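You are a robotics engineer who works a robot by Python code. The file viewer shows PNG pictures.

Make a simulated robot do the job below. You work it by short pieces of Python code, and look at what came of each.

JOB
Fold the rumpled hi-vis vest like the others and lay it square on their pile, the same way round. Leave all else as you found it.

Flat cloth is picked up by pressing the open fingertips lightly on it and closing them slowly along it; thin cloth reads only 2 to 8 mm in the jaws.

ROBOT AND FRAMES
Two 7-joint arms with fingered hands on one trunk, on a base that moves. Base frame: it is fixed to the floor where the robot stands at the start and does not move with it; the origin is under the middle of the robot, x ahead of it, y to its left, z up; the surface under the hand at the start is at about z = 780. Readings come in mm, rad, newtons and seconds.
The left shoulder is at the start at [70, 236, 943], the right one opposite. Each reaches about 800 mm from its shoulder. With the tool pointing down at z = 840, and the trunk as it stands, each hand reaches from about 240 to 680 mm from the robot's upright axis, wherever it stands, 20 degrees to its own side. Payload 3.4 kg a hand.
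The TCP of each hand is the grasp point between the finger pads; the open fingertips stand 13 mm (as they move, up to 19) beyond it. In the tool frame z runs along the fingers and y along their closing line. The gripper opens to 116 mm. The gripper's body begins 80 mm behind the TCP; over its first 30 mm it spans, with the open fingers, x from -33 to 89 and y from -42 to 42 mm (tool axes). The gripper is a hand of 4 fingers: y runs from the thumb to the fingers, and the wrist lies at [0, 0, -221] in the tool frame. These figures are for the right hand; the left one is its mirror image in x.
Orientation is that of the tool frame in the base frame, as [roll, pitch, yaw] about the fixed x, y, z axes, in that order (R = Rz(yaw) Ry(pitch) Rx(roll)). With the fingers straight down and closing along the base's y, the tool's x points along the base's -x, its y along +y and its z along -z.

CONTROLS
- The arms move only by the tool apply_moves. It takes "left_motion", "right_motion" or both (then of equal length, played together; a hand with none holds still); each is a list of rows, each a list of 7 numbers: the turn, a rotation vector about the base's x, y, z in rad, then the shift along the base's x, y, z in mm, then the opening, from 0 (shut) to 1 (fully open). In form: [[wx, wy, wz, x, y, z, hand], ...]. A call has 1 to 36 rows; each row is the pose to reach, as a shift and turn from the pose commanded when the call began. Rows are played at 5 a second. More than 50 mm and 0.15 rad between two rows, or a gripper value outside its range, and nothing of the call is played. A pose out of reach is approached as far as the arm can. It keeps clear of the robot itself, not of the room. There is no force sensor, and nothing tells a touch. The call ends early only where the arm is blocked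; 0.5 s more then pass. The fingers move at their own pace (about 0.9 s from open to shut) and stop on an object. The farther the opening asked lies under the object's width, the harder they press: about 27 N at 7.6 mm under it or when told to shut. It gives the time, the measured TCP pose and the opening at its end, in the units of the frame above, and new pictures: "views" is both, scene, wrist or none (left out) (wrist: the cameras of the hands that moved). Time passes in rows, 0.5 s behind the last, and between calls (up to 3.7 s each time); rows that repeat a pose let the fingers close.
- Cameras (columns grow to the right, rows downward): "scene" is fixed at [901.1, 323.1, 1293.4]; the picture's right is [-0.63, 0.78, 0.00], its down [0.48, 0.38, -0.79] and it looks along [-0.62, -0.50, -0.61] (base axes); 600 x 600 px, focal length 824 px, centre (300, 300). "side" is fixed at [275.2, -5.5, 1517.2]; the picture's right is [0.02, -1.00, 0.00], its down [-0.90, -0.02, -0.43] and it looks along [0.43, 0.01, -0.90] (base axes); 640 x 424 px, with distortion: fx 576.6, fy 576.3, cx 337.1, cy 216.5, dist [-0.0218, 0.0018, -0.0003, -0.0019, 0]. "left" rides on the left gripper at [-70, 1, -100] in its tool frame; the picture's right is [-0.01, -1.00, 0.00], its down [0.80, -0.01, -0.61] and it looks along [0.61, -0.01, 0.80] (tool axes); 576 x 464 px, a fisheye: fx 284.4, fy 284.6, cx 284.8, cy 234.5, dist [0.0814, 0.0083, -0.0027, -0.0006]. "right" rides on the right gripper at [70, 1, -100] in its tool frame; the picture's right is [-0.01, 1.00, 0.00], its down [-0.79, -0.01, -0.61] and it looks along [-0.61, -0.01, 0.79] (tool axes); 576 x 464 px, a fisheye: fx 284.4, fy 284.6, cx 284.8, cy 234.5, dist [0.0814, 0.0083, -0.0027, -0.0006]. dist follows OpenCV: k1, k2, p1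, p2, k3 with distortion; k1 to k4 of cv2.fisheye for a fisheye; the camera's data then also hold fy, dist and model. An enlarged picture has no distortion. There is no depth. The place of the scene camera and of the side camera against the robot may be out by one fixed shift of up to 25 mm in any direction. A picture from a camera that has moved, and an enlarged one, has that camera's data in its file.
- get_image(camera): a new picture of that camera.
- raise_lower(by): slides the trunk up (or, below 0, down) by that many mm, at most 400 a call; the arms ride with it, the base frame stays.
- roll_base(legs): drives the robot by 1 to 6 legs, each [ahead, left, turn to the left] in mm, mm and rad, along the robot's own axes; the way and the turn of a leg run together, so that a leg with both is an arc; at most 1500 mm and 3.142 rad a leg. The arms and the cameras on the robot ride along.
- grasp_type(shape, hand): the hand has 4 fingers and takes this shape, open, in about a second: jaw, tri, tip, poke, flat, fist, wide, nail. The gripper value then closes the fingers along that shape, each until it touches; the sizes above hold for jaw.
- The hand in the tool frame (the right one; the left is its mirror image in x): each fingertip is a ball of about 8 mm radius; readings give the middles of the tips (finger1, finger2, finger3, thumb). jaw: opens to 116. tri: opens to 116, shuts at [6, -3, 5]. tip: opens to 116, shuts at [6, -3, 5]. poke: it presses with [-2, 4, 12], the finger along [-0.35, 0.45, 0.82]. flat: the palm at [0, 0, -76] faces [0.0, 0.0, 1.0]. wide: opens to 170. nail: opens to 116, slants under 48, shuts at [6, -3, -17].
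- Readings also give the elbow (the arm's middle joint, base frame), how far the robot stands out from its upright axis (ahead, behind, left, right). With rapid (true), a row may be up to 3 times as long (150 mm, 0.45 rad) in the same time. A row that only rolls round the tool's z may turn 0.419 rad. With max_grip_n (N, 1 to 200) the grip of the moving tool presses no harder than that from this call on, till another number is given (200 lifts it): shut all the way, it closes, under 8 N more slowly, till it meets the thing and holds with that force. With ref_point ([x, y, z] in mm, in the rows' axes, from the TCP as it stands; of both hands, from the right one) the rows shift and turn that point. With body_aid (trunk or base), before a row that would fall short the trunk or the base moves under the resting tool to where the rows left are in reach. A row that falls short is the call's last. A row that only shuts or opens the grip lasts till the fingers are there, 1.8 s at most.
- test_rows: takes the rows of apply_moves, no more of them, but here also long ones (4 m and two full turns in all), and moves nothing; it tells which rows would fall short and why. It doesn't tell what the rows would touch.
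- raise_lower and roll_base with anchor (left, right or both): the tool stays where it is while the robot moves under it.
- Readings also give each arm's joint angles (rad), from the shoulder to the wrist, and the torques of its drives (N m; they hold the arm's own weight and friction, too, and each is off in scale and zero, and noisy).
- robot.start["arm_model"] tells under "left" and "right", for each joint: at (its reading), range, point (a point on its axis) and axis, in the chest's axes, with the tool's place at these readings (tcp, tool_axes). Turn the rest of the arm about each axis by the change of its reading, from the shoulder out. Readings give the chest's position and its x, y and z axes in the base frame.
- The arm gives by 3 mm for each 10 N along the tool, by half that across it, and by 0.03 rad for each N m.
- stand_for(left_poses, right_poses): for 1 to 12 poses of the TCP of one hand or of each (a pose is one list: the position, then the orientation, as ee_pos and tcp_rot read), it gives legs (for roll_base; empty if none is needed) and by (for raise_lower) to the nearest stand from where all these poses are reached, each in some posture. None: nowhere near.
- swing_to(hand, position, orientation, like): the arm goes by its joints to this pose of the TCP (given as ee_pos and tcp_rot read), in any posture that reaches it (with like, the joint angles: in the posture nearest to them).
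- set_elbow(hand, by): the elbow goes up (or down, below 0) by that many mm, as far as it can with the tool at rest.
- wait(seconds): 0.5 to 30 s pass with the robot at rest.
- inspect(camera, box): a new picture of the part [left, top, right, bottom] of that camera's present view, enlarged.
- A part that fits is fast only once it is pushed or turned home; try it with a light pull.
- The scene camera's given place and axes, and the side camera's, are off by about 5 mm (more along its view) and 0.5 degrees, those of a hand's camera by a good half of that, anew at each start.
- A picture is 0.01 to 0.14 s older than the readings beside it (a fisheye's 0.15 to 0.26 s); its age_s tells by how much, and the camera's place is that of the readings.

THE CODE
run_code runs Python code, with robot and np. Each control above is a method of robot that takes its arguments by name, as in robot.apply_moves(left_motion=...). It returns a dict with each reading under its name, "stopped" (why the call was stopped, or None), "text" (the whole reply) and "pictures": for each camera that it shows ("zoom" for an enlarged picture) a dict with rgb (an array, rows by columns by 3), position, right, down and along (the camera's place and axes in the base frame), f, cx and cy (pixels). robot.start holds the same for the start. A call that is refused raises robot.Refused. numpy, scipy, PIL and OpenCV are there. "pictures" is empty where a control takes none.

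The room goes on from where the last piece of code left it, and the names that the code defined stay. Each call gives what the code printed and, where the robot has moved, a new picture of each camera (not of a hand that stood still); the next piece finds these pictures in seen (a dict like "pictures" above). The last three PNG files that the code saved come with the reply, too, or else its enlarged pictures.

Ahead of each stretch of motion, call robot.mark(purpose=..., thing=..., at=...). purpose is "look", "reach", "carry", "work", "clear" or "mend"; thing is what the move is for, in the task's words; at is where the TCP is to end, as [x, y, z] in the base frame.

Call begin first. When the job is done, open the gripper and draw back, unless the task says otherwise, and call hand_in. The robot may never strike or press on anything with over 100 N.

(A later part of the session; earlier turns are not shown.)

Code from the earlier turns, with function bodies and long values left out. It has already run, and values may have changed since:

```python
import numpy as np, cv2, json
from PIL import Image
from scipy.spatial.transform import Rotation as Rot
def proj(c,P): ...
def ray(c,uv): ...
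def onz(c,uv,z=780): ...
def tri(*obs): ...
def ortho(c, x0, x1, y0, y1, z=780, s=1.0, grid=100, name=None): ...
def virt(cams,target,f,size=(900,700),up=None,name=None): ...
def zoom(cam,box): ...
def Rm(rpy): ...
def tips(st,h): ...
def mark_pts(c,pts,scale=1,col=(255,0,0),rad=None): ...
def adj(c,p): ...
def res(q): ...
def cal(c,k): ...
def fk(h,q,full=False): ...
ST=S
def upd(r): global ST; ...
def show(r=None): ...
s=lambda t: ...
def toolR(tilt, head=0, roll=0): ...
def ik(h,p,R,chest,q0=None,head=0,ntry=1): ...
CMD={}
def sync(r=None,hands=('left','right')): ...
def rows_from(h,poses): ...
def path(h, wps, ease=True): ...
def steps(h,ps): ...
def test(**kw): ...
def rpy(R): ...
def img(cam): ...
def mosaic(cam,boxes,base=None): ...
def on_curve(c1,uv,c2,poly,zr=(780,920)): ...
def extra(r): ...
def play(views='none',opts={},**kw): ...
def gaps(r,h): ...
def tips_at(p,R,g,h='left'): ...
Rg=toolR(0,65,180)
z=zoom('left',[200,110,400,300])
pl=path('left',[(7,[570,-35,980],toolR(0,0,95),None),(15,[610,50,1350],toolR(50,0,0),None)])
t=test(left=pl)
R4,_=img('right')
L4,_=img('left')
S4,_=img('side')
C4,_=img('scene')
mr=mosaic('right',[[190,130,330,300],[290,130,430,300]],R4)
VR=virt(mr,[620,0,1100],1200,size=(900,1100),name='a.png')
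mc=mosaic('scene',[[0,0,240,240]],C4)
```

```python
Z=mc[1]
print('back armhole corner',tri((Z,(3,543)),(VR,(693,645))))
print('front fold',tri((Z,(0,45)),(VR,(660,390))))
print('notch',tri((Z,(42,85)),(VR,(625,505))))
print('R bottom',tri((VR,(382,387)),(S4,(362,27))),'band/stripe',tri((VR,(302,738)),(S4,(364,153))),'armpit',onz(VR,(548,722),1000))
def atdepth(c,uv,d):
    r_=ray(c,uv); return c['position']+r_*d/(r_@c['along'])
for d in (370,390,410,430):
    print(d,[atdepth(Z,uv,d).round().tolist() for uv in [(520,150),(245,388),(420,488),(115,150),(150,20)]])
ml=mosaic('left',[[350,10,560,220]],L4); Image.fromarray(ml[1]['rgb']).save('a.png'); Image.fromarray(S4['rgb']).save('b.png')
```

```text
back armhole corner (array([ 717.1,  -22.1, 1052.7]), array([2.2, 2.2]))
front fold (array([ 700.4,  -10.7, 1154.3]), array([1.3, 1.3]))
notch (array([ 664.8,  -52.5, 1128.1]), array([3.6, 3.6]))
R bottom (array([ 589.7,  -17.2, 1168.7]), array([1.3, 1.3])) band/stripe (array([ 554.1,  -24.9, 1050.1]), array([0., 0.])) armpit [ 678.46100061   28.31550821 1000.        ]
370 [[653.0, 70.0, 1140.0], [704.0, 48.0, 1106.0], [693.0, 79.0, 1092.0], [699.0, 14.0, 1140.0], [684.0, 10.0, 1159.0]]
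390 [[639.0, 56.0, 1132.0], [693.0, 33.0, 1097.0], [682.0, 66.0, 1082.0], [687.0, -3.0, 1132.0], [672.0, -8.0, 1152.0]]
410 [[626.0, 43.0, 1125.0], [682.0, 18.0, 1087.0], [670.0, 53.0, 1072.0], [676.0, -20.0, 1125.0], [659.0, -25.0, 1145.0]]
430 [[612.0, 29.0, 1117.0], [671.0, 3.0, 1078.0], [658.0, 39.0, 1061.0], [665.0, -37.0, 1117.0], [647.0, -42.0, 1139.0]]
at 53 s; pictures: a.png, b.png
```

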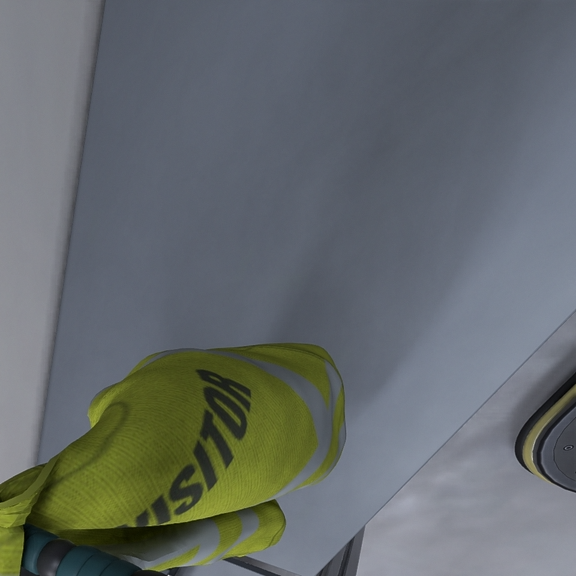

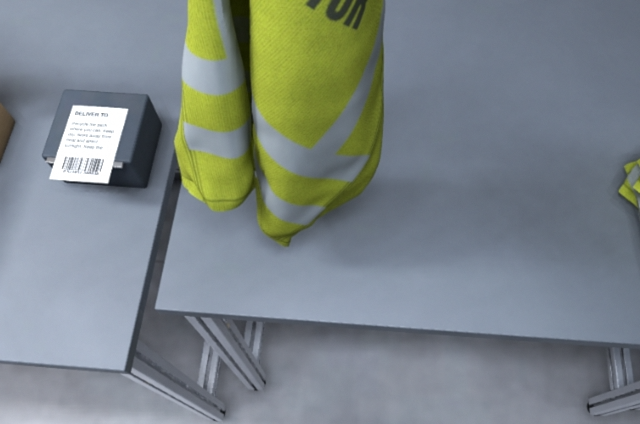

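```python
def cmask(c):
    hsv=cv2.cvtColor(np.ascontiguousarray(c['rgb']),cv2.COLOR_RGB2HSV)
    m=((hsv[...,0]>22)&(hsv[...,0]<45)&(hsv[...,1]>110)).astype(np.uint8)
    return m
print('seam/band low',tri((C4,(395,135)),(S4,(182,92))))
print('hem corner V',tri((C4,(441,335)),(S4,(178,150))),tri((C4,(441,335)),(S4,(186,195))))
print('bottom',tri((C4,(285,502)),(S4,(287,245))),tri((C4,(285,502)),(S4,(215,210))),tri((C4,(400,440)),(S4,(215,210))))
print('R hem',tri((VR,(245,975)),(S4,(287,245))),tri((VR,(390,865)),(S4,(375,165))))
def hullmask(c,k=25):
    m=cmask(c); m=cv2.morphologyEx(m,cv2.MORPH_CLOSE,np.ones((k,k),np.uint8)); return m
xs=np.arange(480,780,4.);ys=np.arange(-120,220,4.)
out=[]
for z_ in (1150,1100,1050,1000,950,900):
    Y,X=np.meshgrid(ys[::-1],xs[::-1]);P=np.stack([X,Y,np.full_like(X,z_)],-1); im=np.zeros(X.shape+(3,),np.uint8)
    for k,(c,kk) in enumerate(((C4,45),(S4,41),(R4,17))):
        m=hullmask(c,kk); uv=proj(c,P); h,w=m.shape
        ins=(uv[...,0]>=0)&(uv[...,0]<w-1)&(uv[...,1]>=0)&(uv[...,1]<h-1)
        val=m[np.clip(uv[...,1],0,h-1).astype(int),np.clip(uv[...,0],0,w-1).astype(int)]
        im[...,k]=np.where(ins,val*255,160)
    im=cv2.resize(im,None,fx=4,fy=4,interpolation=cv2.INTER_NEAREST)
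    cv2.circle(im,(216-50,776-612),4,(0,0,0),-1); cv2.circle(im,(216-55,776-695),4,(0,0,0),1); cv2.putText(im,str(z_),(5,20),0,.6,(0,0,0),2)
    out.append(im)
Image.fromarray(np.vstack([np.hstack(out[:3]),np.hstack(out[3:])])).save('a.png')
```

```text
seam/band low (array([ 584. ,  131.8, 1095.2]), array([2.7, 2.7]))
hem corner V (array([588.4, 167.2, 988.1]), array([2.9, 2.9])) (array([553.6, 155.8, 958.7]), array([2.3, 2.3]))
bottom (array([585.4,  62. , 757.7]), array([6.8, 6.8])) (array([616.9, 126.6, 835.1]), array([35.6, 35.6])) (array([575. , 144.8, 877.4]), array([0.1, 0.1]))
R hem (array([538.1,  56.9, 881.9]), array([7., 7.])) (array([577.2, -38.3, 997.1]), array([3.7, 3.7]))
at 53 s; pictures: a.png
```

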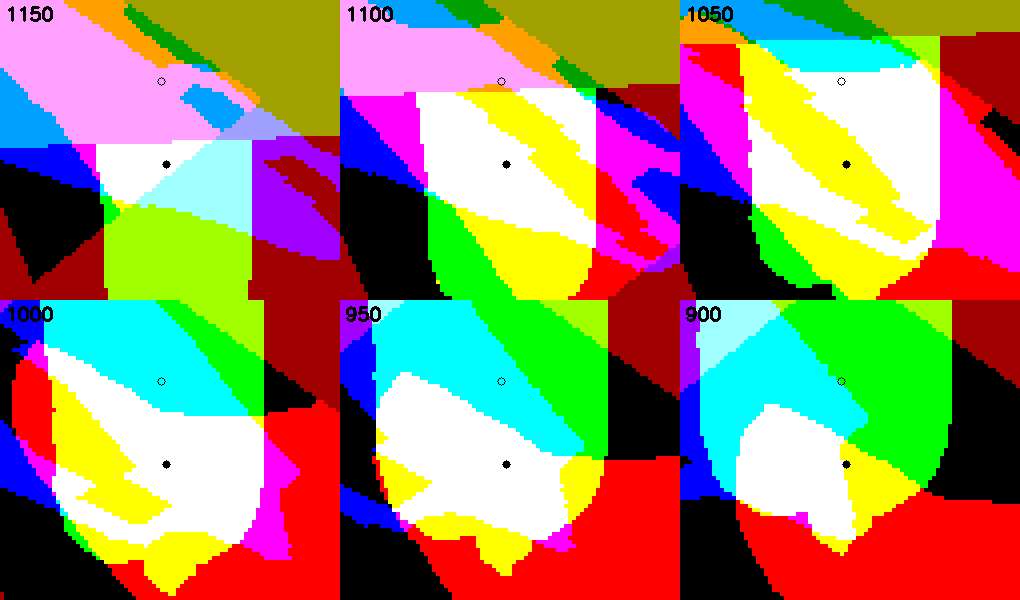

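```python
robot.mark(purpose='reach',thing='second shoulder strap of the hanging vest',at=[480,-120,1000])
pl=path('left',[(13,[626,25,1350],toolR(38,0,100),None),(13,[640,0,1350],toolR(40,0,200),None)])
pr=path('right',[(12,[500,-230,1120],toolR(95,42,225),0.6),(14,[480,-120,1000],toolR(122,55,270),0.55)])
t=test(left=pl,right=pr)
q=None
for p,R,g in pr[::5]+[pr[-1]]:
    q,e,el=ik('right',p,R,np.array(ST['chest position']),q); print(q.round(2),round(e,1),el.round())
```

```text
left n 26 max step [3.041 0.135]
right n 26 max step [15.725  0.074]
left hand would fall short: row 24, 25, 26 (row 24: joint 1, 3, 7 at its end (1 is at the shoulder); short by 2.0 mm and 0.646 rad; another posture of the arm reaches the last pose; with body_aid the robot looks for a place from which the rows are in reach)
right hand would fall short: row 2, 3, 4, 5, 6, 7, 8, 9, 10, 11, 12, 13, 14, 15, 16, 17, 18, 19, 20, 21, 22, 23, 24, 25, 26 (row 2: joint 4 at its end (1 is at the shoulder); short by 6.0 mm and 0.087 rad; another posture of the arm reaches the last pose; with body_aid the robot looks for a place from which the rows are in reach)
left fingertips at the last pose, as now bent (base frame): [[643.0, 21.0, 1349.0], [632.0, -14.0, 1340.0], [644.0, -20.0, 1350.0], [655.0, 14.0, 1359.0]]
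right fingertips at the last pose, as now bent (base frame): [[452.0, -82.0, 987.0], [441.0, -98.0, 1019.0], [512.0, -149.0, 1019.0], [524.0, -132.0, 987.0]]
[ 2.    1.64 -1.26  2.5   1.73 -0.99 -2.5 ] 3.6 [ 174. -592. 1175.]
[ 1.21  1.89 -0.87  2.5   2.2  -0.4  -2.93] 29.6 [ 116. -584. 1204.]
[ 2.55  2.   -2.56  2.5   1.94 -0.33 -2.99] 42.5 [ 134. -573. 1068.]
[ 2.34  1.73 -2.56  2.5   2.2  -0.05 -2.99] 70.0 [ 167. -590. 1128.]
[ 1.54  1.04 -2.46  2.29  1.45  1.14 -2.37] 0.0 [ 323. -544. 1138.]
[ 1.32  0.78 -2.37  2.05  1.38  1.41 -2.08] 0.0 [ 368. -495. 1093.]
[ 1.32  0.78 -2.37  2.05  1.38  1.41 -2.08] 0.0 [ 368. -495. 1093.]
at 53 s; pictures: scene, side
```

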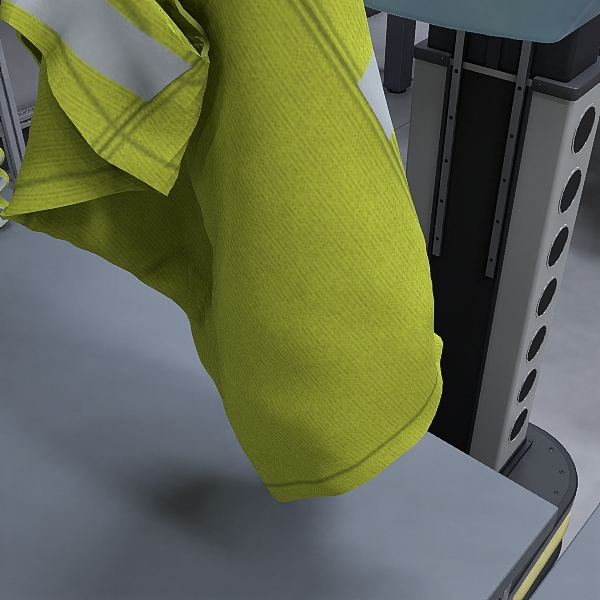

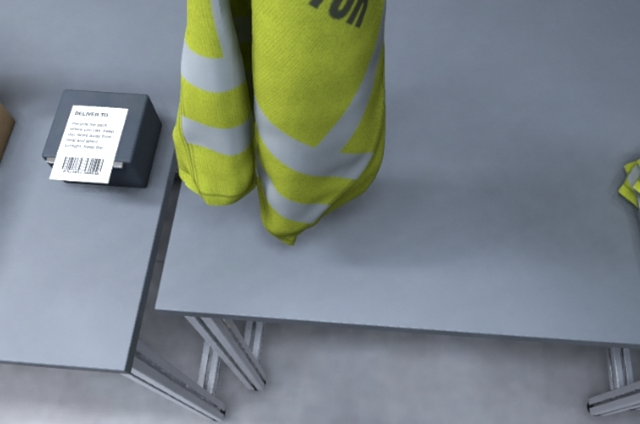

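```python
def rows_from(h,poses):
    p0,R0,_=CMD[h]; out=[]; last=np.zeros(3)
    for p,R,g in poses:
        rv=Rot.from_matrix(R@R0.T).as_rotvec(); m=np.linalg.norm(rv)
        if m>2:
            alt=rv*(1-2*np.pi/m)
            if np.linalg.norm(alt-last)<np.linalg.norm(rv-last): rv=alt
        last=rv; out.append([*map(float,rv),*map(float,np.array(p)-p0),float(np.clip(g,0,1))])
    return out
def ikpath(h,ps,every=3):
    q=None
    for p,R,g in ps[::every]+[ps[-1]]:
        q,e,el=ik(h,p,R,np.array(ST['chest position']),q); print(' ',np.round(p),q.round(2),round(e,1),el.round())
pl=path('left',[(13,[626,25,1350],toolR(38,0,100),None),(13,[640,0,1350],toolR(40,0,200),None)])
pr=path('right',[(8,[520,-230,1180],toolR(70,70,210),0.6),(9,[500,-170,1080],toolR(100,75,250),0.6),(9,[485,-125,1000],toolR(122,58,270),0.55)])
t=test(left=pl,right=pr); ikpath('right',pr)
```

```text
left n 26 max step [3.041 0.135]
right n 26 max step [14.682  0.096]
right hand would fall short: row 6, 7, 8, 9, 10, 11, 12, 13, 14, 15, 16, 17, 18, 19, 20, 21, 22, 23, 24, 25, 26 (row 6: joint 7 at its end (1 is at the shoulder); short by 9.0 mm and 0.07 rad; another posture of the arm reaches the last pose; with body_aid the robot looks for a place from which the rows are in reach)
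left fingertips at the last pose, as now bent (base frame): [[643.0, 21.0, 1349.0], [632.0, -14.0, 1340.0], [644.0, -20.0, 1350.0], [655.0, 14.0, 1359.0]]
right fingertips at the last pose, as now bent (base frame): [[455.0, -88.0, 987.0], [445.0, -105.0, 1019.0], [519.0, -152.0, 1019.0], [530.0, -135.0, 987.0]]
  [ 503. -270. 1221.] [ 2.12  1.62 -1.38  2.47  1.79 -1.01 -2.6 ] 0.0 [ 178. -592. 1175.]
  [ 511. -257. 1208.] [ 2.05  1.63 -1.48  2.36  2.07 -0.87 -2.9 ] 0.0 [ 180. -592. 1172.]
  [ 519. -236. 1187.] [ 0.46  1.18  0.06  2.24  2.01 -1.09 -2.99] 0.0 [ 242. -571. 1084.]
  [ 518. -217. 1162.] [ 0.33  0.97  0.08  2.22  2.02 -1.1  -2.99] 0.0 [ 247. -544. 1028.]
  [ 511. -196. 1127.] [ 0.11  0.81  0.09  2.25  2.04 -1.01 -2.99] 0.0 [ 219. -517.  981.]
  [ 502. -176. 1091.] [-0.06  0.52  0.08  2.25  1.99 -1.03 -2.99] 0.0 [ 184. -456.  926.]
  [ 496. -157. 1058.] [-0.16 -0.13  0.2   2.21  1.69 -1.41 -2.99] 0.0 [ 155. -289.  891.]
  [ 489. -138. 1024.] [-0.25 -0.39  0.24  2.19  1.59 -1.52 -2.99] 22.6 [ 134. -220.  909.]
  [ 485. -126. 1002.] [-0.36 -0.39  0.17  2.16  1.66 -1.4  -2.99] 40.4 [ 107. -218.  915.]
  [ 485. -125. 1000.] [-0.39 -0.39  0.15  2.15  1.69 -1.36 -2.99] 43.6 [ 100. -217.  917.]
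at 53 s; pictures: scene, side
```

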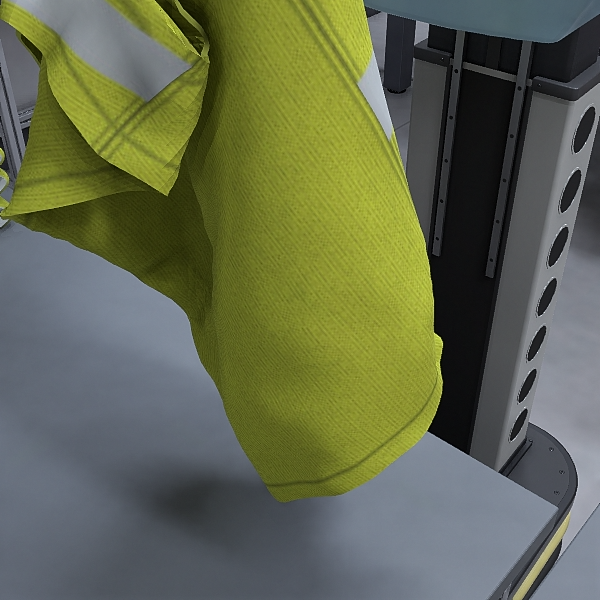

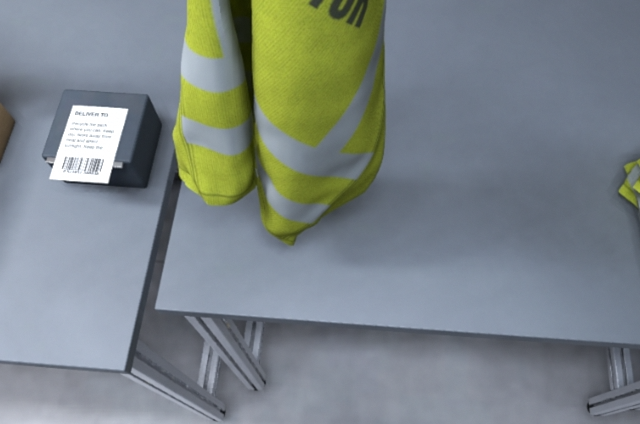

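```python
pl=path('left',[(14,[700,40,1325],toolR(42,-10,105),None),(16,[720,10,1310],toolR(45,-25,210),None)])
pr=path('right',[(10,[600,-270,1170],toolR(75,15,215),0.6),(11,[560,-125,1075],toolR(92,20,275),0.6),(9,[535,-20,1050],toolR(100,28,312),0.6)])
t=test(left=pl,right=pr); ikpath('right',pr); ikpath('left',pl,6)
```

```text
left n 30 max step [9.481 0.14 ]
right n 30 max step [20.557  0.098]
left hand would fall short: row 29, 30 (row 29: joint 7 at its end (1 is at the shoulder); short by 1.0 mm and 0.14 rad; another posture of the arm reaches the last pose; with body_aid the robot looks for a place from which the rows are in reach)
right hand would fall short: row 1, 2, 3, 4, 5, 6, 7, 10, 11, 12, 13, 14, 15, 16, 17, 18, 19, 20, 21, 22, 23, 24, 25, 26, 27, 28, 29, 30 (row 1: joint 4 at its end (1 is at the shoulder); short by 2.0 mm and 0.052 rad; another posture of the arm reaches the last pose; with body_aid the robot looks for a place from which the rows are in reach)
left fingertips at the last pose, as now bent (base frame): [[734.0, 28.0, 1311.0], [707.0, 4.0, 1297.0], [713.0, -7.0, 1307.0], [739.0, 15.0, 1321.0]]
right fingertips at the last pose, as now bent (base frame): [[516.0, 23.0, 1066.0], [523.0, -2.0, 1094.0], [563.0, -55.0, 1036.0], [555.0, -31.0, 1008.0]]
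  [ 505. -271. 1221.] [ 1.97  1.59 -1.2   2.5   1.67 -1.05 -2.42] 4.8 [ 184. -591. 1181.]
  [ 536. -271. 1210.] [ 1.62  1.55 -0.99  2.5   1.42 -0.96 -2.14] 8.2 [ 198. -590. 1181.]
  [ 579. -271. 1191.] [ 1.42  1.47 -0.98  2.5   1.02 -0.93 -1.76] 2.6 [ 223. -587. 1172.]
  [ 600. -270. 1170.] [ 1.18  1.36 -0.89  2.5   0.71 -1.   -1.45] 3.8 [ 249. -581. 1151.]
  [ 595. -250. 1145.] [ 0.66  1.22 -0.49  2.5   0.55 -0.94 -1.27] 15.7 [ 255. -570. 1095.]
  [ 582. -206. 1114.] [ 0.29  0.75 -0.39  2.5   0.2  -0.96 -1.27] 26.3 [ 255. -496.  972.]
  [ 568. -154. 1087.] [-0.03  0.29 -0.5   2.5  -0.23 -0.81 -1.27] 15.1 [ 187. -382.  897.]
  [ 557. -112. 1071.] [-0.2   0.11 -0.59  2.48 -0.37 -0.67 -1.15] 0.0 [ 139. -331.  891.]
  [ 546.  -66. 1059.] [-0.29 -0.03 -0.67  2.39 -0.41 -0.51 -1.05] 0.0 [ 113. -292.  896.]
  [ 537.  -29. 1052.] [-0.36 -0.13 -0.71  2.29 -0.38 -0.35 -0.97] 0.0 [  95. -264.  904.]
  [ 535.  -20. 1050.] [-0.37 -0.14 -0.7   2.25 -0.31 -0.27 -0.9 ] 0.0 [  93. -262.  906.]
  [ 611.   50. 1350.] [ 2.28  0.62 -1.35  1.63  1.45 -1.69  0.85] 0.0 [ 347.  290. 1324.]
  [ 651.   47. 1340.] [ 2.22  0.59 -1.37  1.49  1.48 -1.58 -0.09] 0.0 [ 359.  284. 1315.]
  [ 697.   41. 1326.] [ 2.17  0.46 -1.4   1.22  1.51 -1.55 -1.08] 0.0 [ 379.  251. 1314.]
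  [ 710.   31. 1319.] [ 2.14  0.47 -1.41  1.23  1.5  -1.47 -1.85] 0.0 [ 382.  253. 1308.]
  [ 718.   16. 1312.] [ 2.11  0.47 -1.39  1.22  1.53 -1.4  -2.62] 0.0 [ 387.  253. 1300.]
  [ 720.   10. 1310.] [ 2.21  0.54 -1.58  1.41  1.57 -1.24 -2.99] 38.6 [ 369.  270. 1313.]
at 53 s; pictures: scene, side
```

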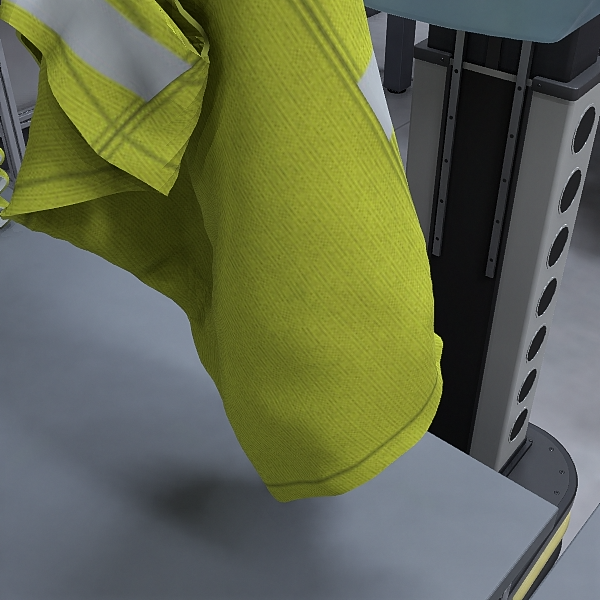

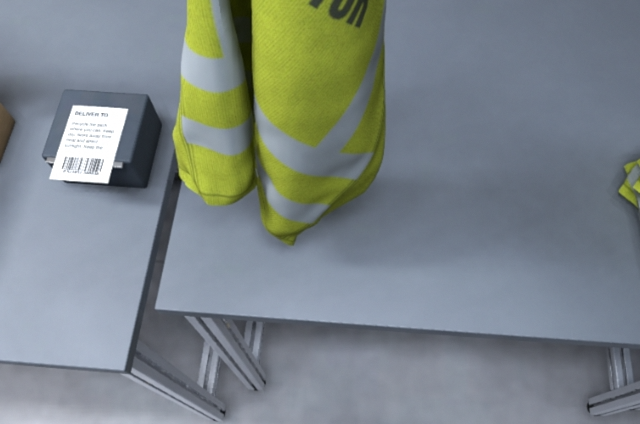

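```python
def from_wrist(w,R): return np.array(w,float)+221*R[:,2]
pl=path('left',[(14,[700,45,1325],toolR(42,-5,100),None),(16,[720,15,1310],toolR(45,-15,198),None)])
Ra,Rb,Rc=toolR(70,28,200),toolR(88,28,255),toolR(100,42,310)
pr=path('right',[(8,from_wrist([425,-365,1265],Ra),Ra,0.6),(11,from_wrist([440,-290,1110],Rb),Rb,0.6),(11,from_wrist([392,-195,1020],Rc),Rc,0.6)])
t=test(left=pl,right=pr); ikpath('right',pr)
if 'every row is in reach' in t['text']:
    play(left=pl,right=pr); show()
```

```text
left n 30 max step [9.452 0.129]
right n 30 max step [20.529  0.093]
every row is in reach
left fingertips at the last pose, as now bent (base frame): [[728.0, 35.0, 1308.0], [710.0, 3.0, 1299.0], [719.0, -5.0, 1310.0], [737.0, 26.0, 1320.0]]
right fingertips at the last pose, as now bent (base frame): [[525.0, -12.0, 1073.0], [537.0, -33.0, 1101.0], [590.0, -77.0, 1046.0], [577.0, -56.0, 1017.0]]
  [ 506. -271. 1221.] [ 2.08  1.6  -1.32  2.5   1.68 -1.04 -2.46] 1.5 [ 184. -592. 1180.]
  [ 551. -270. 1211.] [ 1.99  1.54 -1.4   2.45  1.49 -0.9  -2.34] 0.0 [ 200. -590. 1183.]
  [ 601. -268. 1195.] [ 1.9   1.45 -1.48  2.35  1.28 -0.77 -2.18] 0.0 [ 226. -586. 1186.]
  [ 616. -262. 1176.] [ 1.81  1.45 -1.52  2.35  1.09 -0.62 -1.88] 0.0 [ 229. -585. 1180.]
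  [ 626. -243. 1151.] [ 1.63  1.41 -1.51  2.36  0.68 -0.51 -1.34] 0.0 [ 242. -583. 1170.]
  [ 633. -215. 1123.] [ 1.35  1.31 -1.4   2.37  0.18 -0.55 -0.74] 0.0 [ 267. -574. 1147.]
  [ 635. -186. 1102.] [ 1.12  1.16 -1.31  2.35 -0.16 -0.68 -0.33] 0.0 [ 293. -558. 1112.]
  [ 620. -147. 1086.] [ 0.97  1.06 -1.25  2.34 -0.28 -0.65 -0.07] 0.0 [ 305. -543. 1083.]
  [ 589.  -97. 1071.] [ 0.79  0.91 -1.2   2.34 -0.45 -0.67  0.15] 0.0 [ 312. -517. 1039.]
  [ 561.  -59. 1061.] [ 0.61  0.77 -1.15  2.32 -0.64 -0.63  0.37] 0.0 [ 302. -489.  995.]
  [ 554.  -49. 1058.] [ 0.48  0.71 -1.08  2.29 -0.76 -0.54  0.55] 0.0 [ 286. -477.  972.]
["left joints allow a turn about the tool's z of: [0.0, -5.934]", "right joints allow a turn about the tool's z of: [4.712, -4.712]"]
left at [722.2, 15.2, 1310.1] err [2.2 0.2 0.1] 0.01 w 15.9 gaps [16.8, 15.1]
right at [553.1, -48.0, 1058.8] err [-0.6  1.4  0.4] 0.009 w 69.5 gaps [83.7, 84.3]
left [ 722.2   15.2 1310.1] [-2.375  0.218 -2.05 ] w 15.9 q [ 2.15  0.43 -1.44  1.2   1.52 -1.42 -2.89] elb [ 385.  243. 1309.]
right [ 553.1  -48.  1058.8] [1.307 0.86  2.096] w 69.5 q [ 0.74  0.78 -1.32  2.31 -0.82 -0.68  0.75] elb [ 318. -491. 1010.]
base [98.7, -83.2, -0.001] chest [103.4, -80.6, 1162.6] t 60.3
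at 60 s; pictures: scene, right, left, side
```

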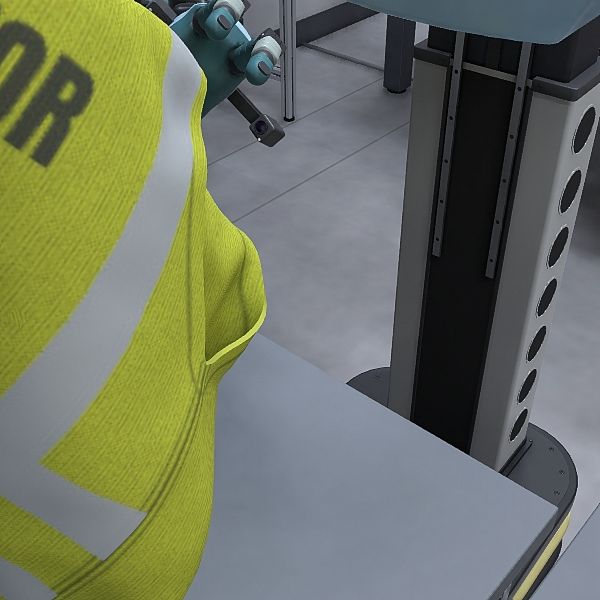

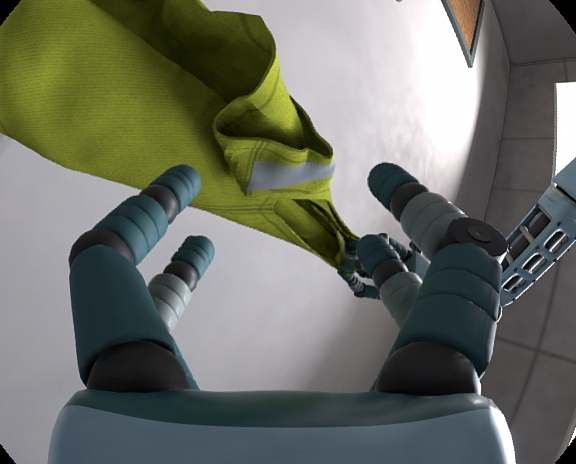

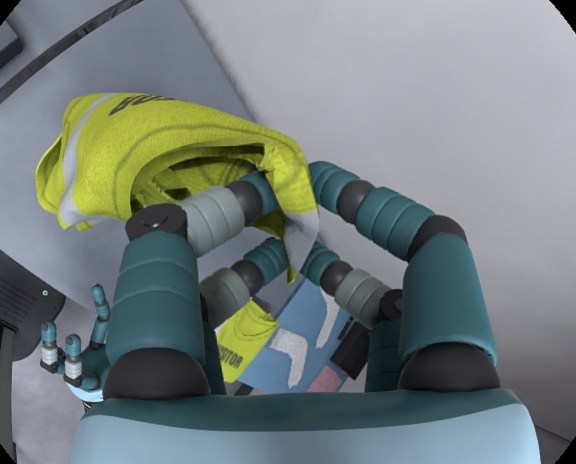

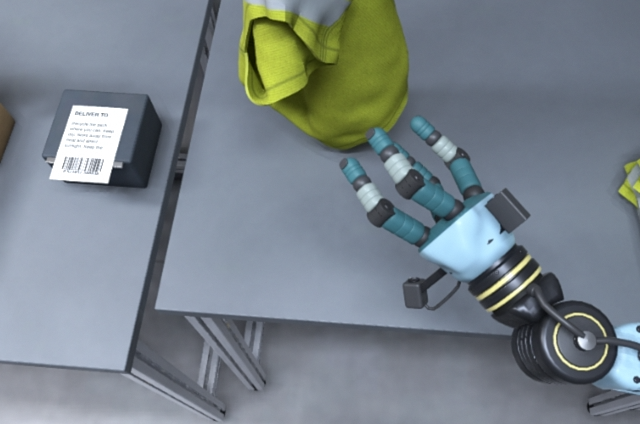

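```python
zs=cal(zoom('side',[230,0,380,110]),'side'); zr=zoom('right',[195,70,355,230])
Image.fromarray(cv2.resize(zs['rgb'],None,fx=1.5,fy=1.5,interpolation=cv2.INTER_CUBIC)).save('a.png')
VR=virt([img('right')[0],zr],zr['position']+200*ray(seen['right'],(275,150)),1500,size=(900,900),name='b.png')
print(VR['position'],VR['along'],VR['right'])
```

```text
[457.9 -72.9 987.2] [0.82593559 0.39691908 0.40035689] [ 0.43314788 -0.90132287  0.        ]
at 66 s; pictures: a.png, b.png
```

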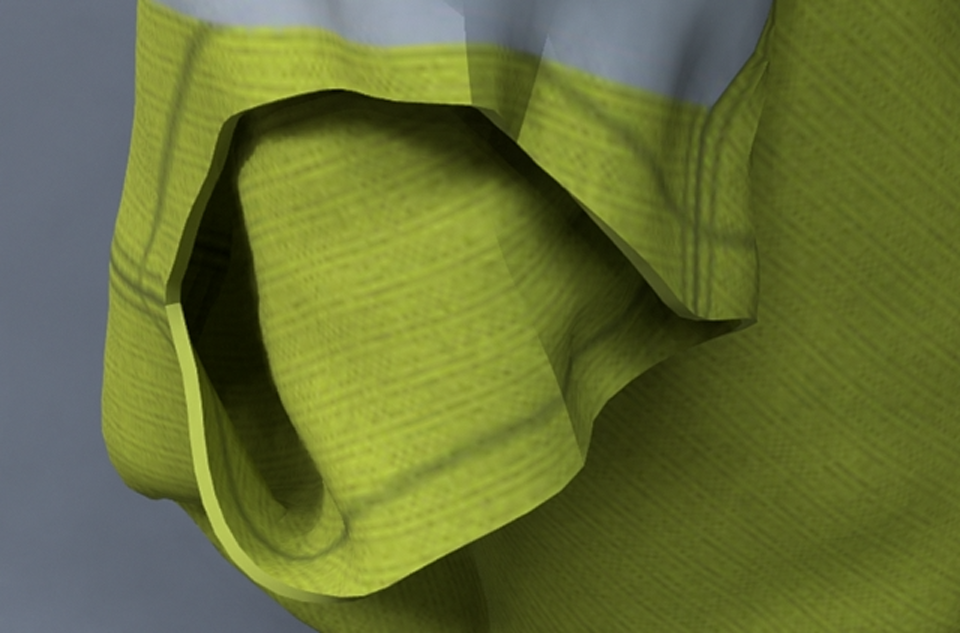

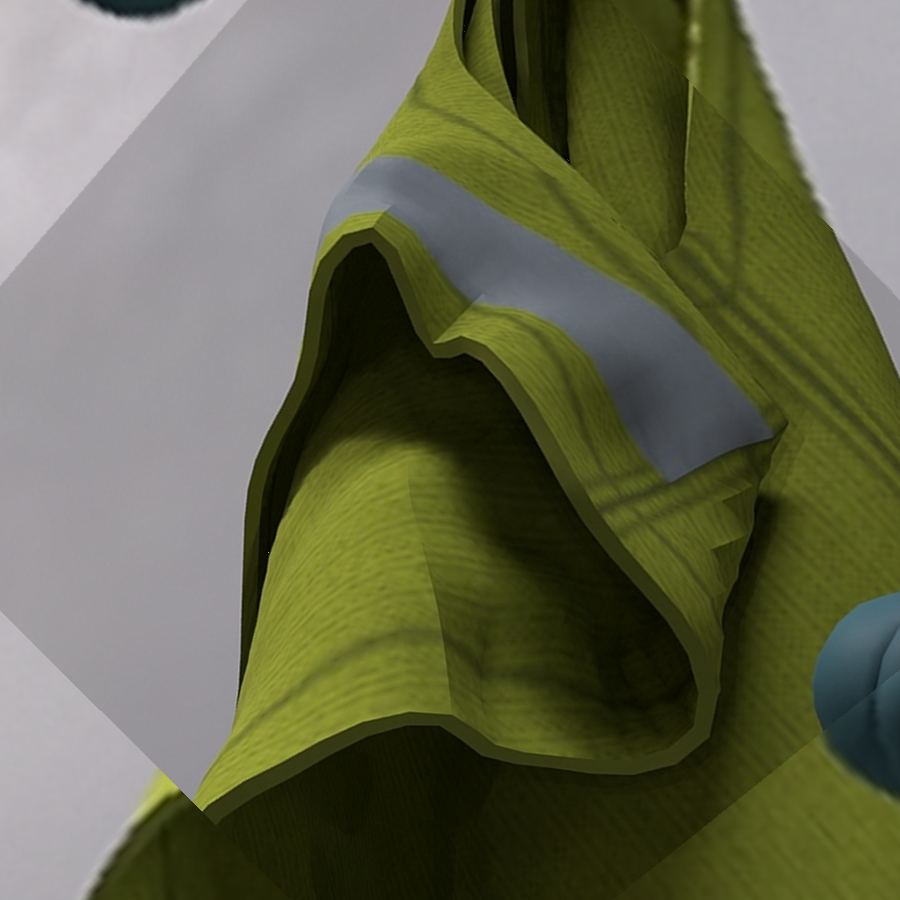

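```python
def s15(u,v): return ((u+.5)/1.5-.5,(v+.5)/1.5-.5)
pts={}
for nm,a,b in (('stripe outer',(708,107),(672,481)),('seam outer',(700,318),(603,518)),('fold',(755,322),(708,700)),('notch',(517,140),(436,345)),('stripe notch',(541,57),(484,297)),('back ridge',(585,460),(455,715)),('back corner',(350,597),(205,808)),('inner',(772,20),(777,436)),('top',(340,90),(372,232))):
    p,e=tri((zs,s15(*a)),(VR,b)); pts[nm]=p; print(nm,p,e)
# inner stripe corner: 29..36 mm from the outer one
for d in np.arange(230,300,10):
    p=VR['position']+ray(VR,(777,436))*d; print(d,p.round(),round(np.linalg.norm(p-pts['stripe outer'])),(proj(zs,p)*1.5).round())
```

```text
stripe outer [ 683.6   -4.9 1083. ] [0.8 0.8]
seam outer [ 653.1   -3.9 1066.2] [0.1 0.1]
fold [ 672.7  -12.9 1042.7] [0.5 0.5]
notch [ 656.2   25.4 1102.8] [0.4 0.4]
stripe notch [ 663.1   20.7 1114. ] [1.4 1.4]
back ridge [ 645.5   16.  1037.5] [0.5 0.5]
back corner [ 629.3   52.3 1023.4] [5.1 5.1]
inner [ 694.6  -17.9 1092.4] [3.7 3.7]
top [ 649.7   43.6 1123.8] [8.6 8.6]
230 [ 664.  -28. 1079.] 31 [851. 217.]
240 [ 673.  -26. 1083.] 24 [841. 157.]
250 [ 682.  -24. 1087.] 20 [831.  98.]
260 [ 691.  -22. 1091.] 21 [821.  39.]
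270 [ 700.  -20. 1095.] 25 [810. -20.]
280 [ 709.  -19. 1099.] 33 [800. -79.]
290 [ 718.  -17. 1103.] 41 [ 790. -139.]
at 66 s; pictures: none, as the robot has not moved
```

```python
def frame(z,y):
    z=np.array(z,float);z/=np.linalg.norm(z); y=np.array(y,float); y=y-z*(y@z); y/=np.linalg.norm(y); return np.stack([np.cross(y,z),y,z],1)
Rr=frame([0.86,0.35,0.375],[-0.126,0.913,-0.40])
robot.mark(purpose='reach',thing='second shoulder strap of the hanging vest',at=[687,-31,1084])
pl=path('left',[(12,None,toolR(45,20,198),None)])
pr=path('right',[(12,[610,-62,1050],Rr,0.25)])
t=test(left=pl,right=pr); ikpath('right',pr)
if 'every row is in reach' in t['text']:
    play(left=pl,right=pr); show()
```

```text
left n 12 max step [0.    0.051]
right n 12 max step [7.216 0.11 ]
every row is in reach
left fingertips at the last pose, as now bent (base frame): [[716.0, 35.0, 1308.0], [720.0, -2.0, 1299.0], [731.0, -3.0, 1309.0], [728.0, 35.0, 1320.0]]
right fingertips at the last pose, as now bent (base frame): [[616.0, -27.0, 1019.0], [598.0, -16.0, 1050.0], [612.0, -91.0, 1085.0], [630.0, -102.0, 1054.0]]
  [ 555.  -50. 1058.] [ 0.75  0.77 -1.35  2.3  -0.83 -0.73  0.66] 0.0 [ 322. -487. 1010.]
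  [ 568.  -53. 1056.] [ 0.79  0.71 -1.41  2.25 -0.87 -0.87  0.38] 0.0 [ 335. -474. 1008.]
  [ 589.  -57. 1053.] [ 0.83  0.65 -1.45  2.16 -0.95 -0.98  0.15] 0.0 [ 346. -460. 1007.]
  [ 606.  -61. 1051.] [ 0.85  0.59 -1.5   2.05 -1.06 -1.06 -0.06] 0.0 [ 355. -445. 1005.]
  [ 610.  -62. 1050.] [ 0.86  0.55 -1.53  1.99 -1.14 -1.12 -0.2 ] 0.0 [ 360. -436. 1003.]
["left joints allow a turn about the tool's z of: [0.524, -5.411]", "right joints allow a turn about the tool's z of: [3.316, -3.491]"]
left at [723.2, 15.7, 1309.6] err [ 3.2  0.7 -0.4] 0.007 w 15.9 gaps [17.0, 15.1]
right at [610.3, -61.0, 1049.3] err [ 0.3  1.  -0.7] 0.006 w 27.9 gaps [44.5, 45.5]
left [ 723.2   15.7 1309.6] [-2.375  0.221 -1.442] w 15.9 q [ 2.23  0.14 -1.59  0.96  1.34 -1.67 -2.38] elb [ 387.  166. 1331.]
right [ 610.3  -61.  1049.3] [-0.848  0.969 -0.559] w 27.9 q [ 0.89  0.55 -1.56  2.   -1.13 -1.15 -0.21] elb [ 364. -434. 1008.]
base [98.7, -83.2, -0.001] chest [103.7, -80.8, 1163.0] t 68.9
at 69 s; pictures: scene, right, left, side
```

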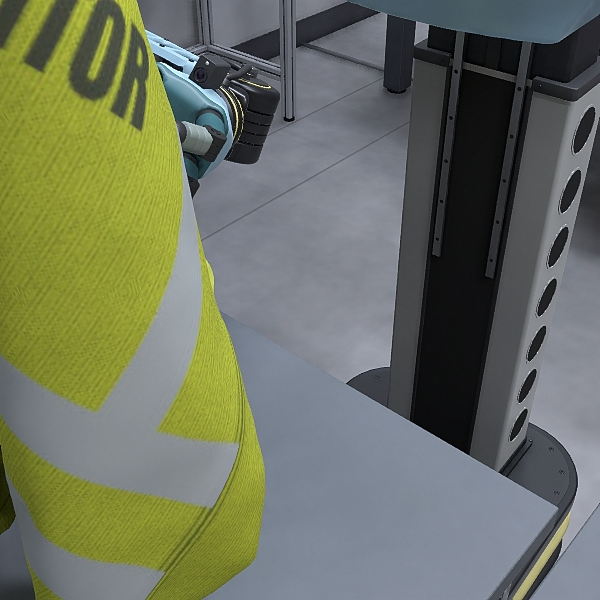

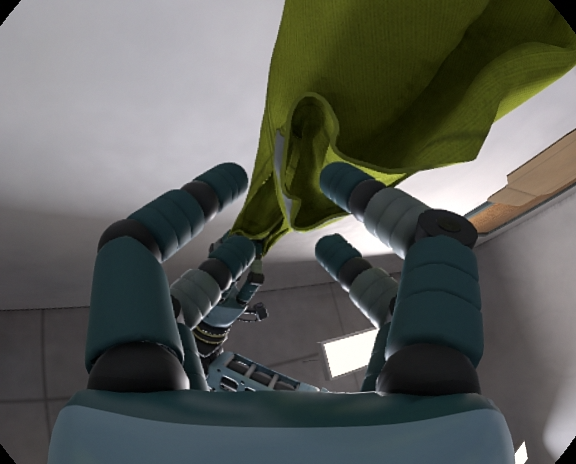

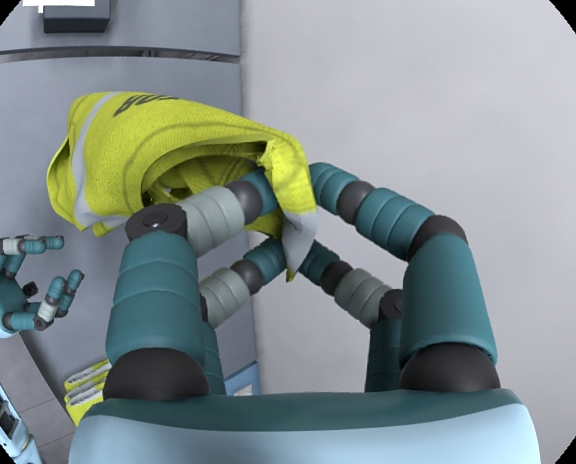

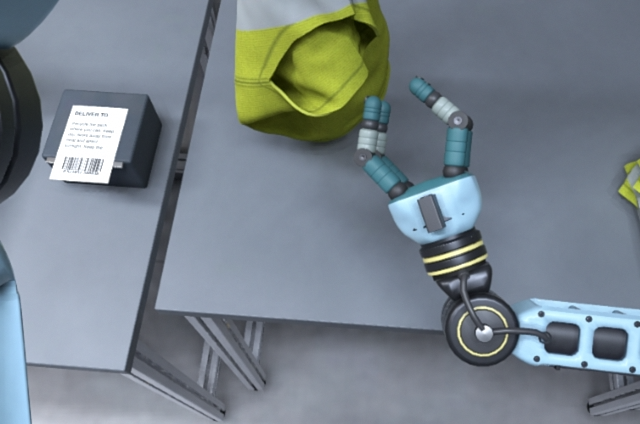

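```python
zs=cal(zoom('side',[300,0,450,110]),'side'); zr=zoom('right',[220,80,380,250])
Image.fromarray(cv2.resize(zs['rgb'],None,fx=1.5,fy=1.5,interpolation=cv2.INTER_CUBIC)).save('a.png')
Image.fromarray(cv2.resize(zr['rgb'],None,fx=1.5,fy=1.5,interpolation=cv2.INTER_CUBIC)).save('b.png')
print(tips(ST,'right').round(1)); print((proj(zs,tips(ST,'right'))*1.5).round()); print((proj(zr,tips(ST,'right'))*1.5).round())
```

```text
[[ 619.6  -45.  1025.6]
 [ 601.3  -33.5 1057.6]
 [ 608.9  -74.1 1076.5]
 [ 627.8  -84.3 1044.8]]
[[526. 634.]
 [472. 608.]
 [736. 504.]
 [766. 533.]]
[[593. 537.]
 [553. 877.]
 [112. 883.]
 [ 73. 540.]]
at 71 s; pictures: a.png, b.png
```

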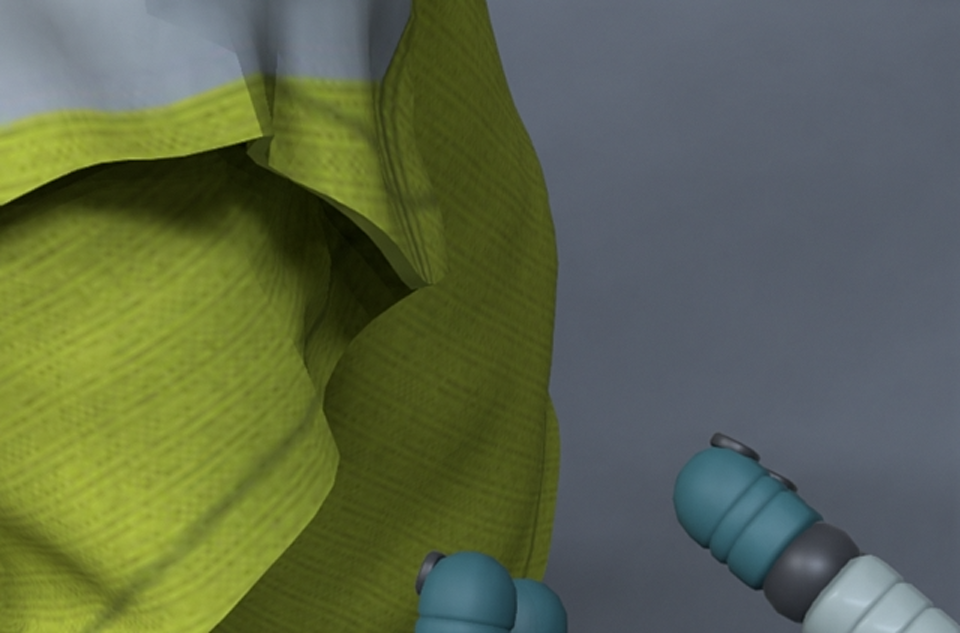

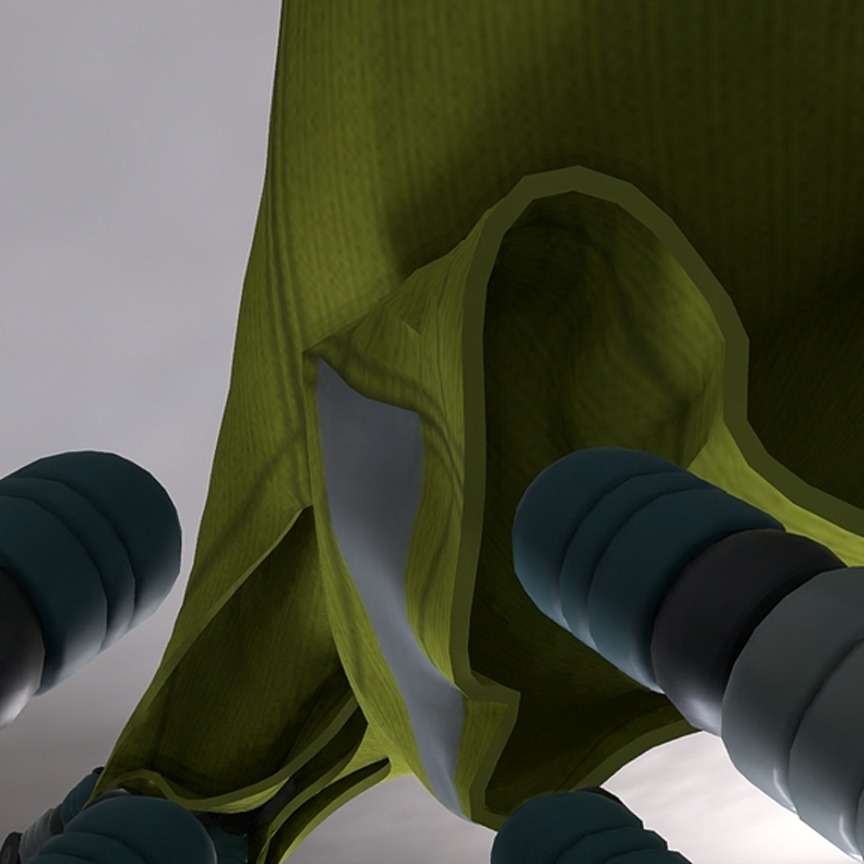

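```python
pT=np.array(ST['right_ee_pos']); RT=Rm(ST['right_tcp_rot'])
def loc(p): return (RT.T@(p-pT)).round(1)
for nm,a,b in (('stripe outer',(377,83),(418,413)),('seam outer',(428,287),(470,500)),('notch',(268,165),(462,680)),('stripe notch',(272,73),(462,690)),('fold',(395,303),(580,182)),('back rim',(325,405),(740,420)),('back rim2',(340,360),(735,340)),('front rim',(345,210),(465,600))):
    p,e=tri((zs,s15(*a)),(zr,s15(*b))); pts[nm]=p; print(nm,p,e,'tool',loc(p))
for d in np.arange(220,270,10):
    p=zr['position']+ray(zr,s15(320,358))*d; print(d,p.round(),round(np.linalg.norm(p-pts['stripe outer'])),(proj(zs,p)*1.5).round(),loc(p))
```

```text
stripe outer [ 688.1  -15.7 1084.2] [0.1 0.1] tool [-5.  12.  95.7]
seam outer [ 658.5  -24.4 1067.8] [1.1 1.1] tool [-3.1 16.3 61.1]
notch [ 653.1   -1.2 1104.3] [3.4 3.4] tool [-42.7  22.4  78.1]
stripe notch [ 658.5    1.8 1115.1] [0.6 0.6] tool [-50.   19.5  87.9]
fold [ 682.4  -20.4 1036.7] [0.7 0.7] tool [32.8 28.9 71.4]
back rim [ 653.2   -6.3 1040.8] [3.3 3.3] tool [11.2 44.8 52.7]
back rim2 [ 663.7   -7.4 1038.6] [5.1 5.1] tool [18.4 42.9 60.5]
front rim [ 657.3  -11.6 1088.2] [0.9 0.9] tool [-24.3  19.2  72.1]
220 [ 705.  -25. 1094.] 22 [434. -36.] [ -1.7  -3.  111. ]
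230 [ 712.  -21. 1100.] 29 [412. -96.] [ -5.   -3.3 120.4]
240 [ 719.  -17. 1106.] 38 [ 390. -156.] [ -8.2  -3.5 129.9]
250 [ 725.  -13. 1113.] 47 [ 367. -217.] [-11.5  -3.8 139.3]
260 [ 732.   -9. 1119.] 56 [ 345. -279.] [-14.7  -4.  148.8]
at 71 s; pictures: none, as the robot has not moved
```

```python
def tl(x,y,z): return pT+RT@np.array([x,y,z],float)
pr=path('right',[(4,tl(-12,-26,34),None,0.85),(2,tl(-12,-27,48),None,0.85),(4,tl(-12,-30,85),None,0.85)])
t=test(right=pr)
if 'every row is in reach' in t['text']:
    play(right=pr); print(ST['right_fingertips'])
    zr=zoom('right',[300,100,500,300]); Image.fromarray(zr['rgb']).save('b.png')
```

```text
right n 10 max step [14.661  0.   ]
every row is in reach
right fingertips at the last pose, as now bent (base frame): [[692.0, -38.0, 1081.0], [674.0, -26.0, 1112.0], [682.0, -65.0, 1131.0], [700.0, -77.0, 1099.0]]
["right joints allow a turn about the tool's z of: [4.189, -3.665]"]
right at [682.5, -54.7, 1104.6] err [-0.3 -0.1  0.8] 0.003 w 98.6 gaps [114.8, 114.6]
[[18.9, 57.0, 4.5], [-18.8, 57.2, 4.5], [-18.5, -57.4, 4.1], [19.1, -57.8, 4.7]]
at 74 s; pictures: scene, right, side, b.png
```

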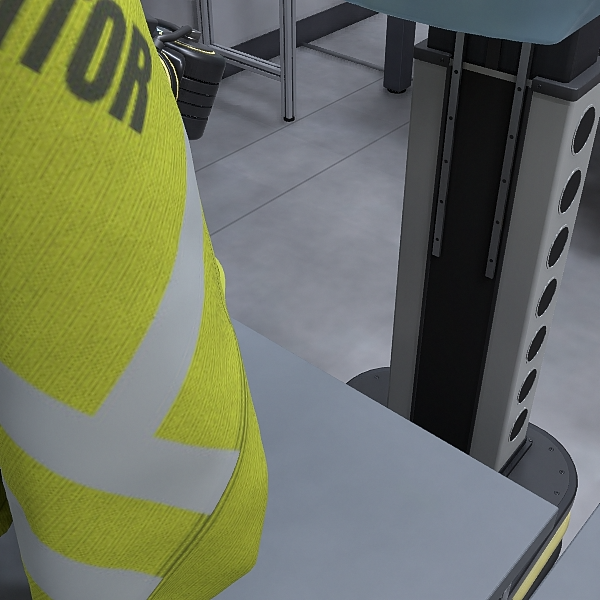

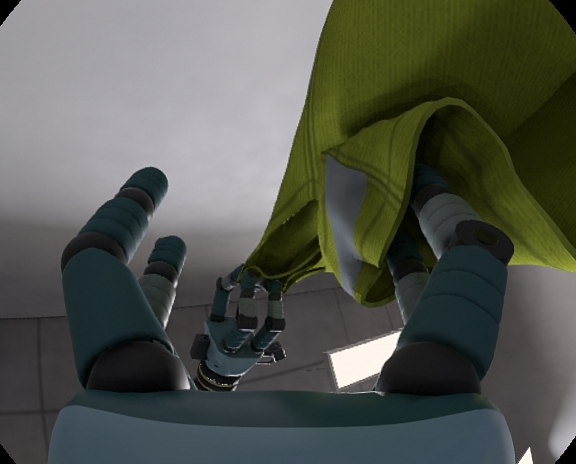

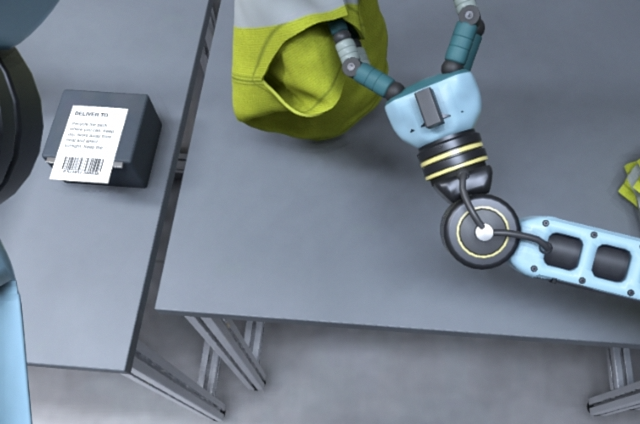

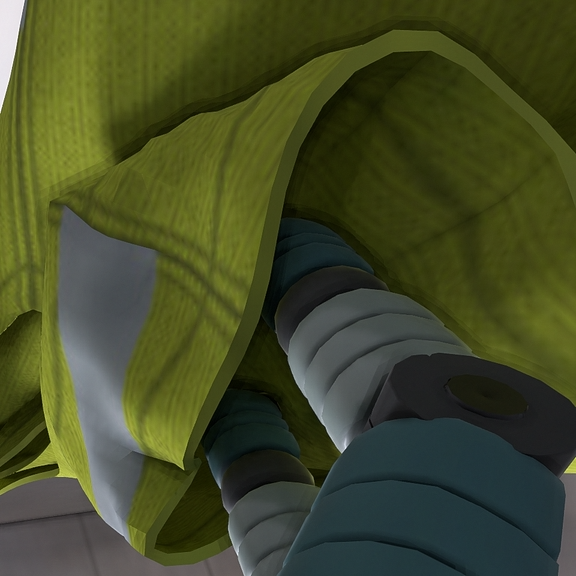

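```python
pr=path('right',[(8,tl(-12,16,90),None,0.0),(3,None,None,None)],ease=False)
play(right=pr); print(ST['right_fingertips'])
zr=zoom('right',[190,90,390,290]); Image.fromarray(zr['rgb']).save('b.png')
```

```text
["right joints allow a turn about the tool's z of: [3.665, -3.665]"]
right at [679.0, -11.4, 1087.6] err [-0.2  0.6  1.5] 0.005 w 0.0 gaps [17.9, 17.4]
[[19.6, 10.1, 6.9], [-18.9, 8.6, 5.8], [-19.2, -8.8, 5.9], [18.3, -7.7, 7.3]]
at 78 s; pictures: scene, right, side, b.png
```

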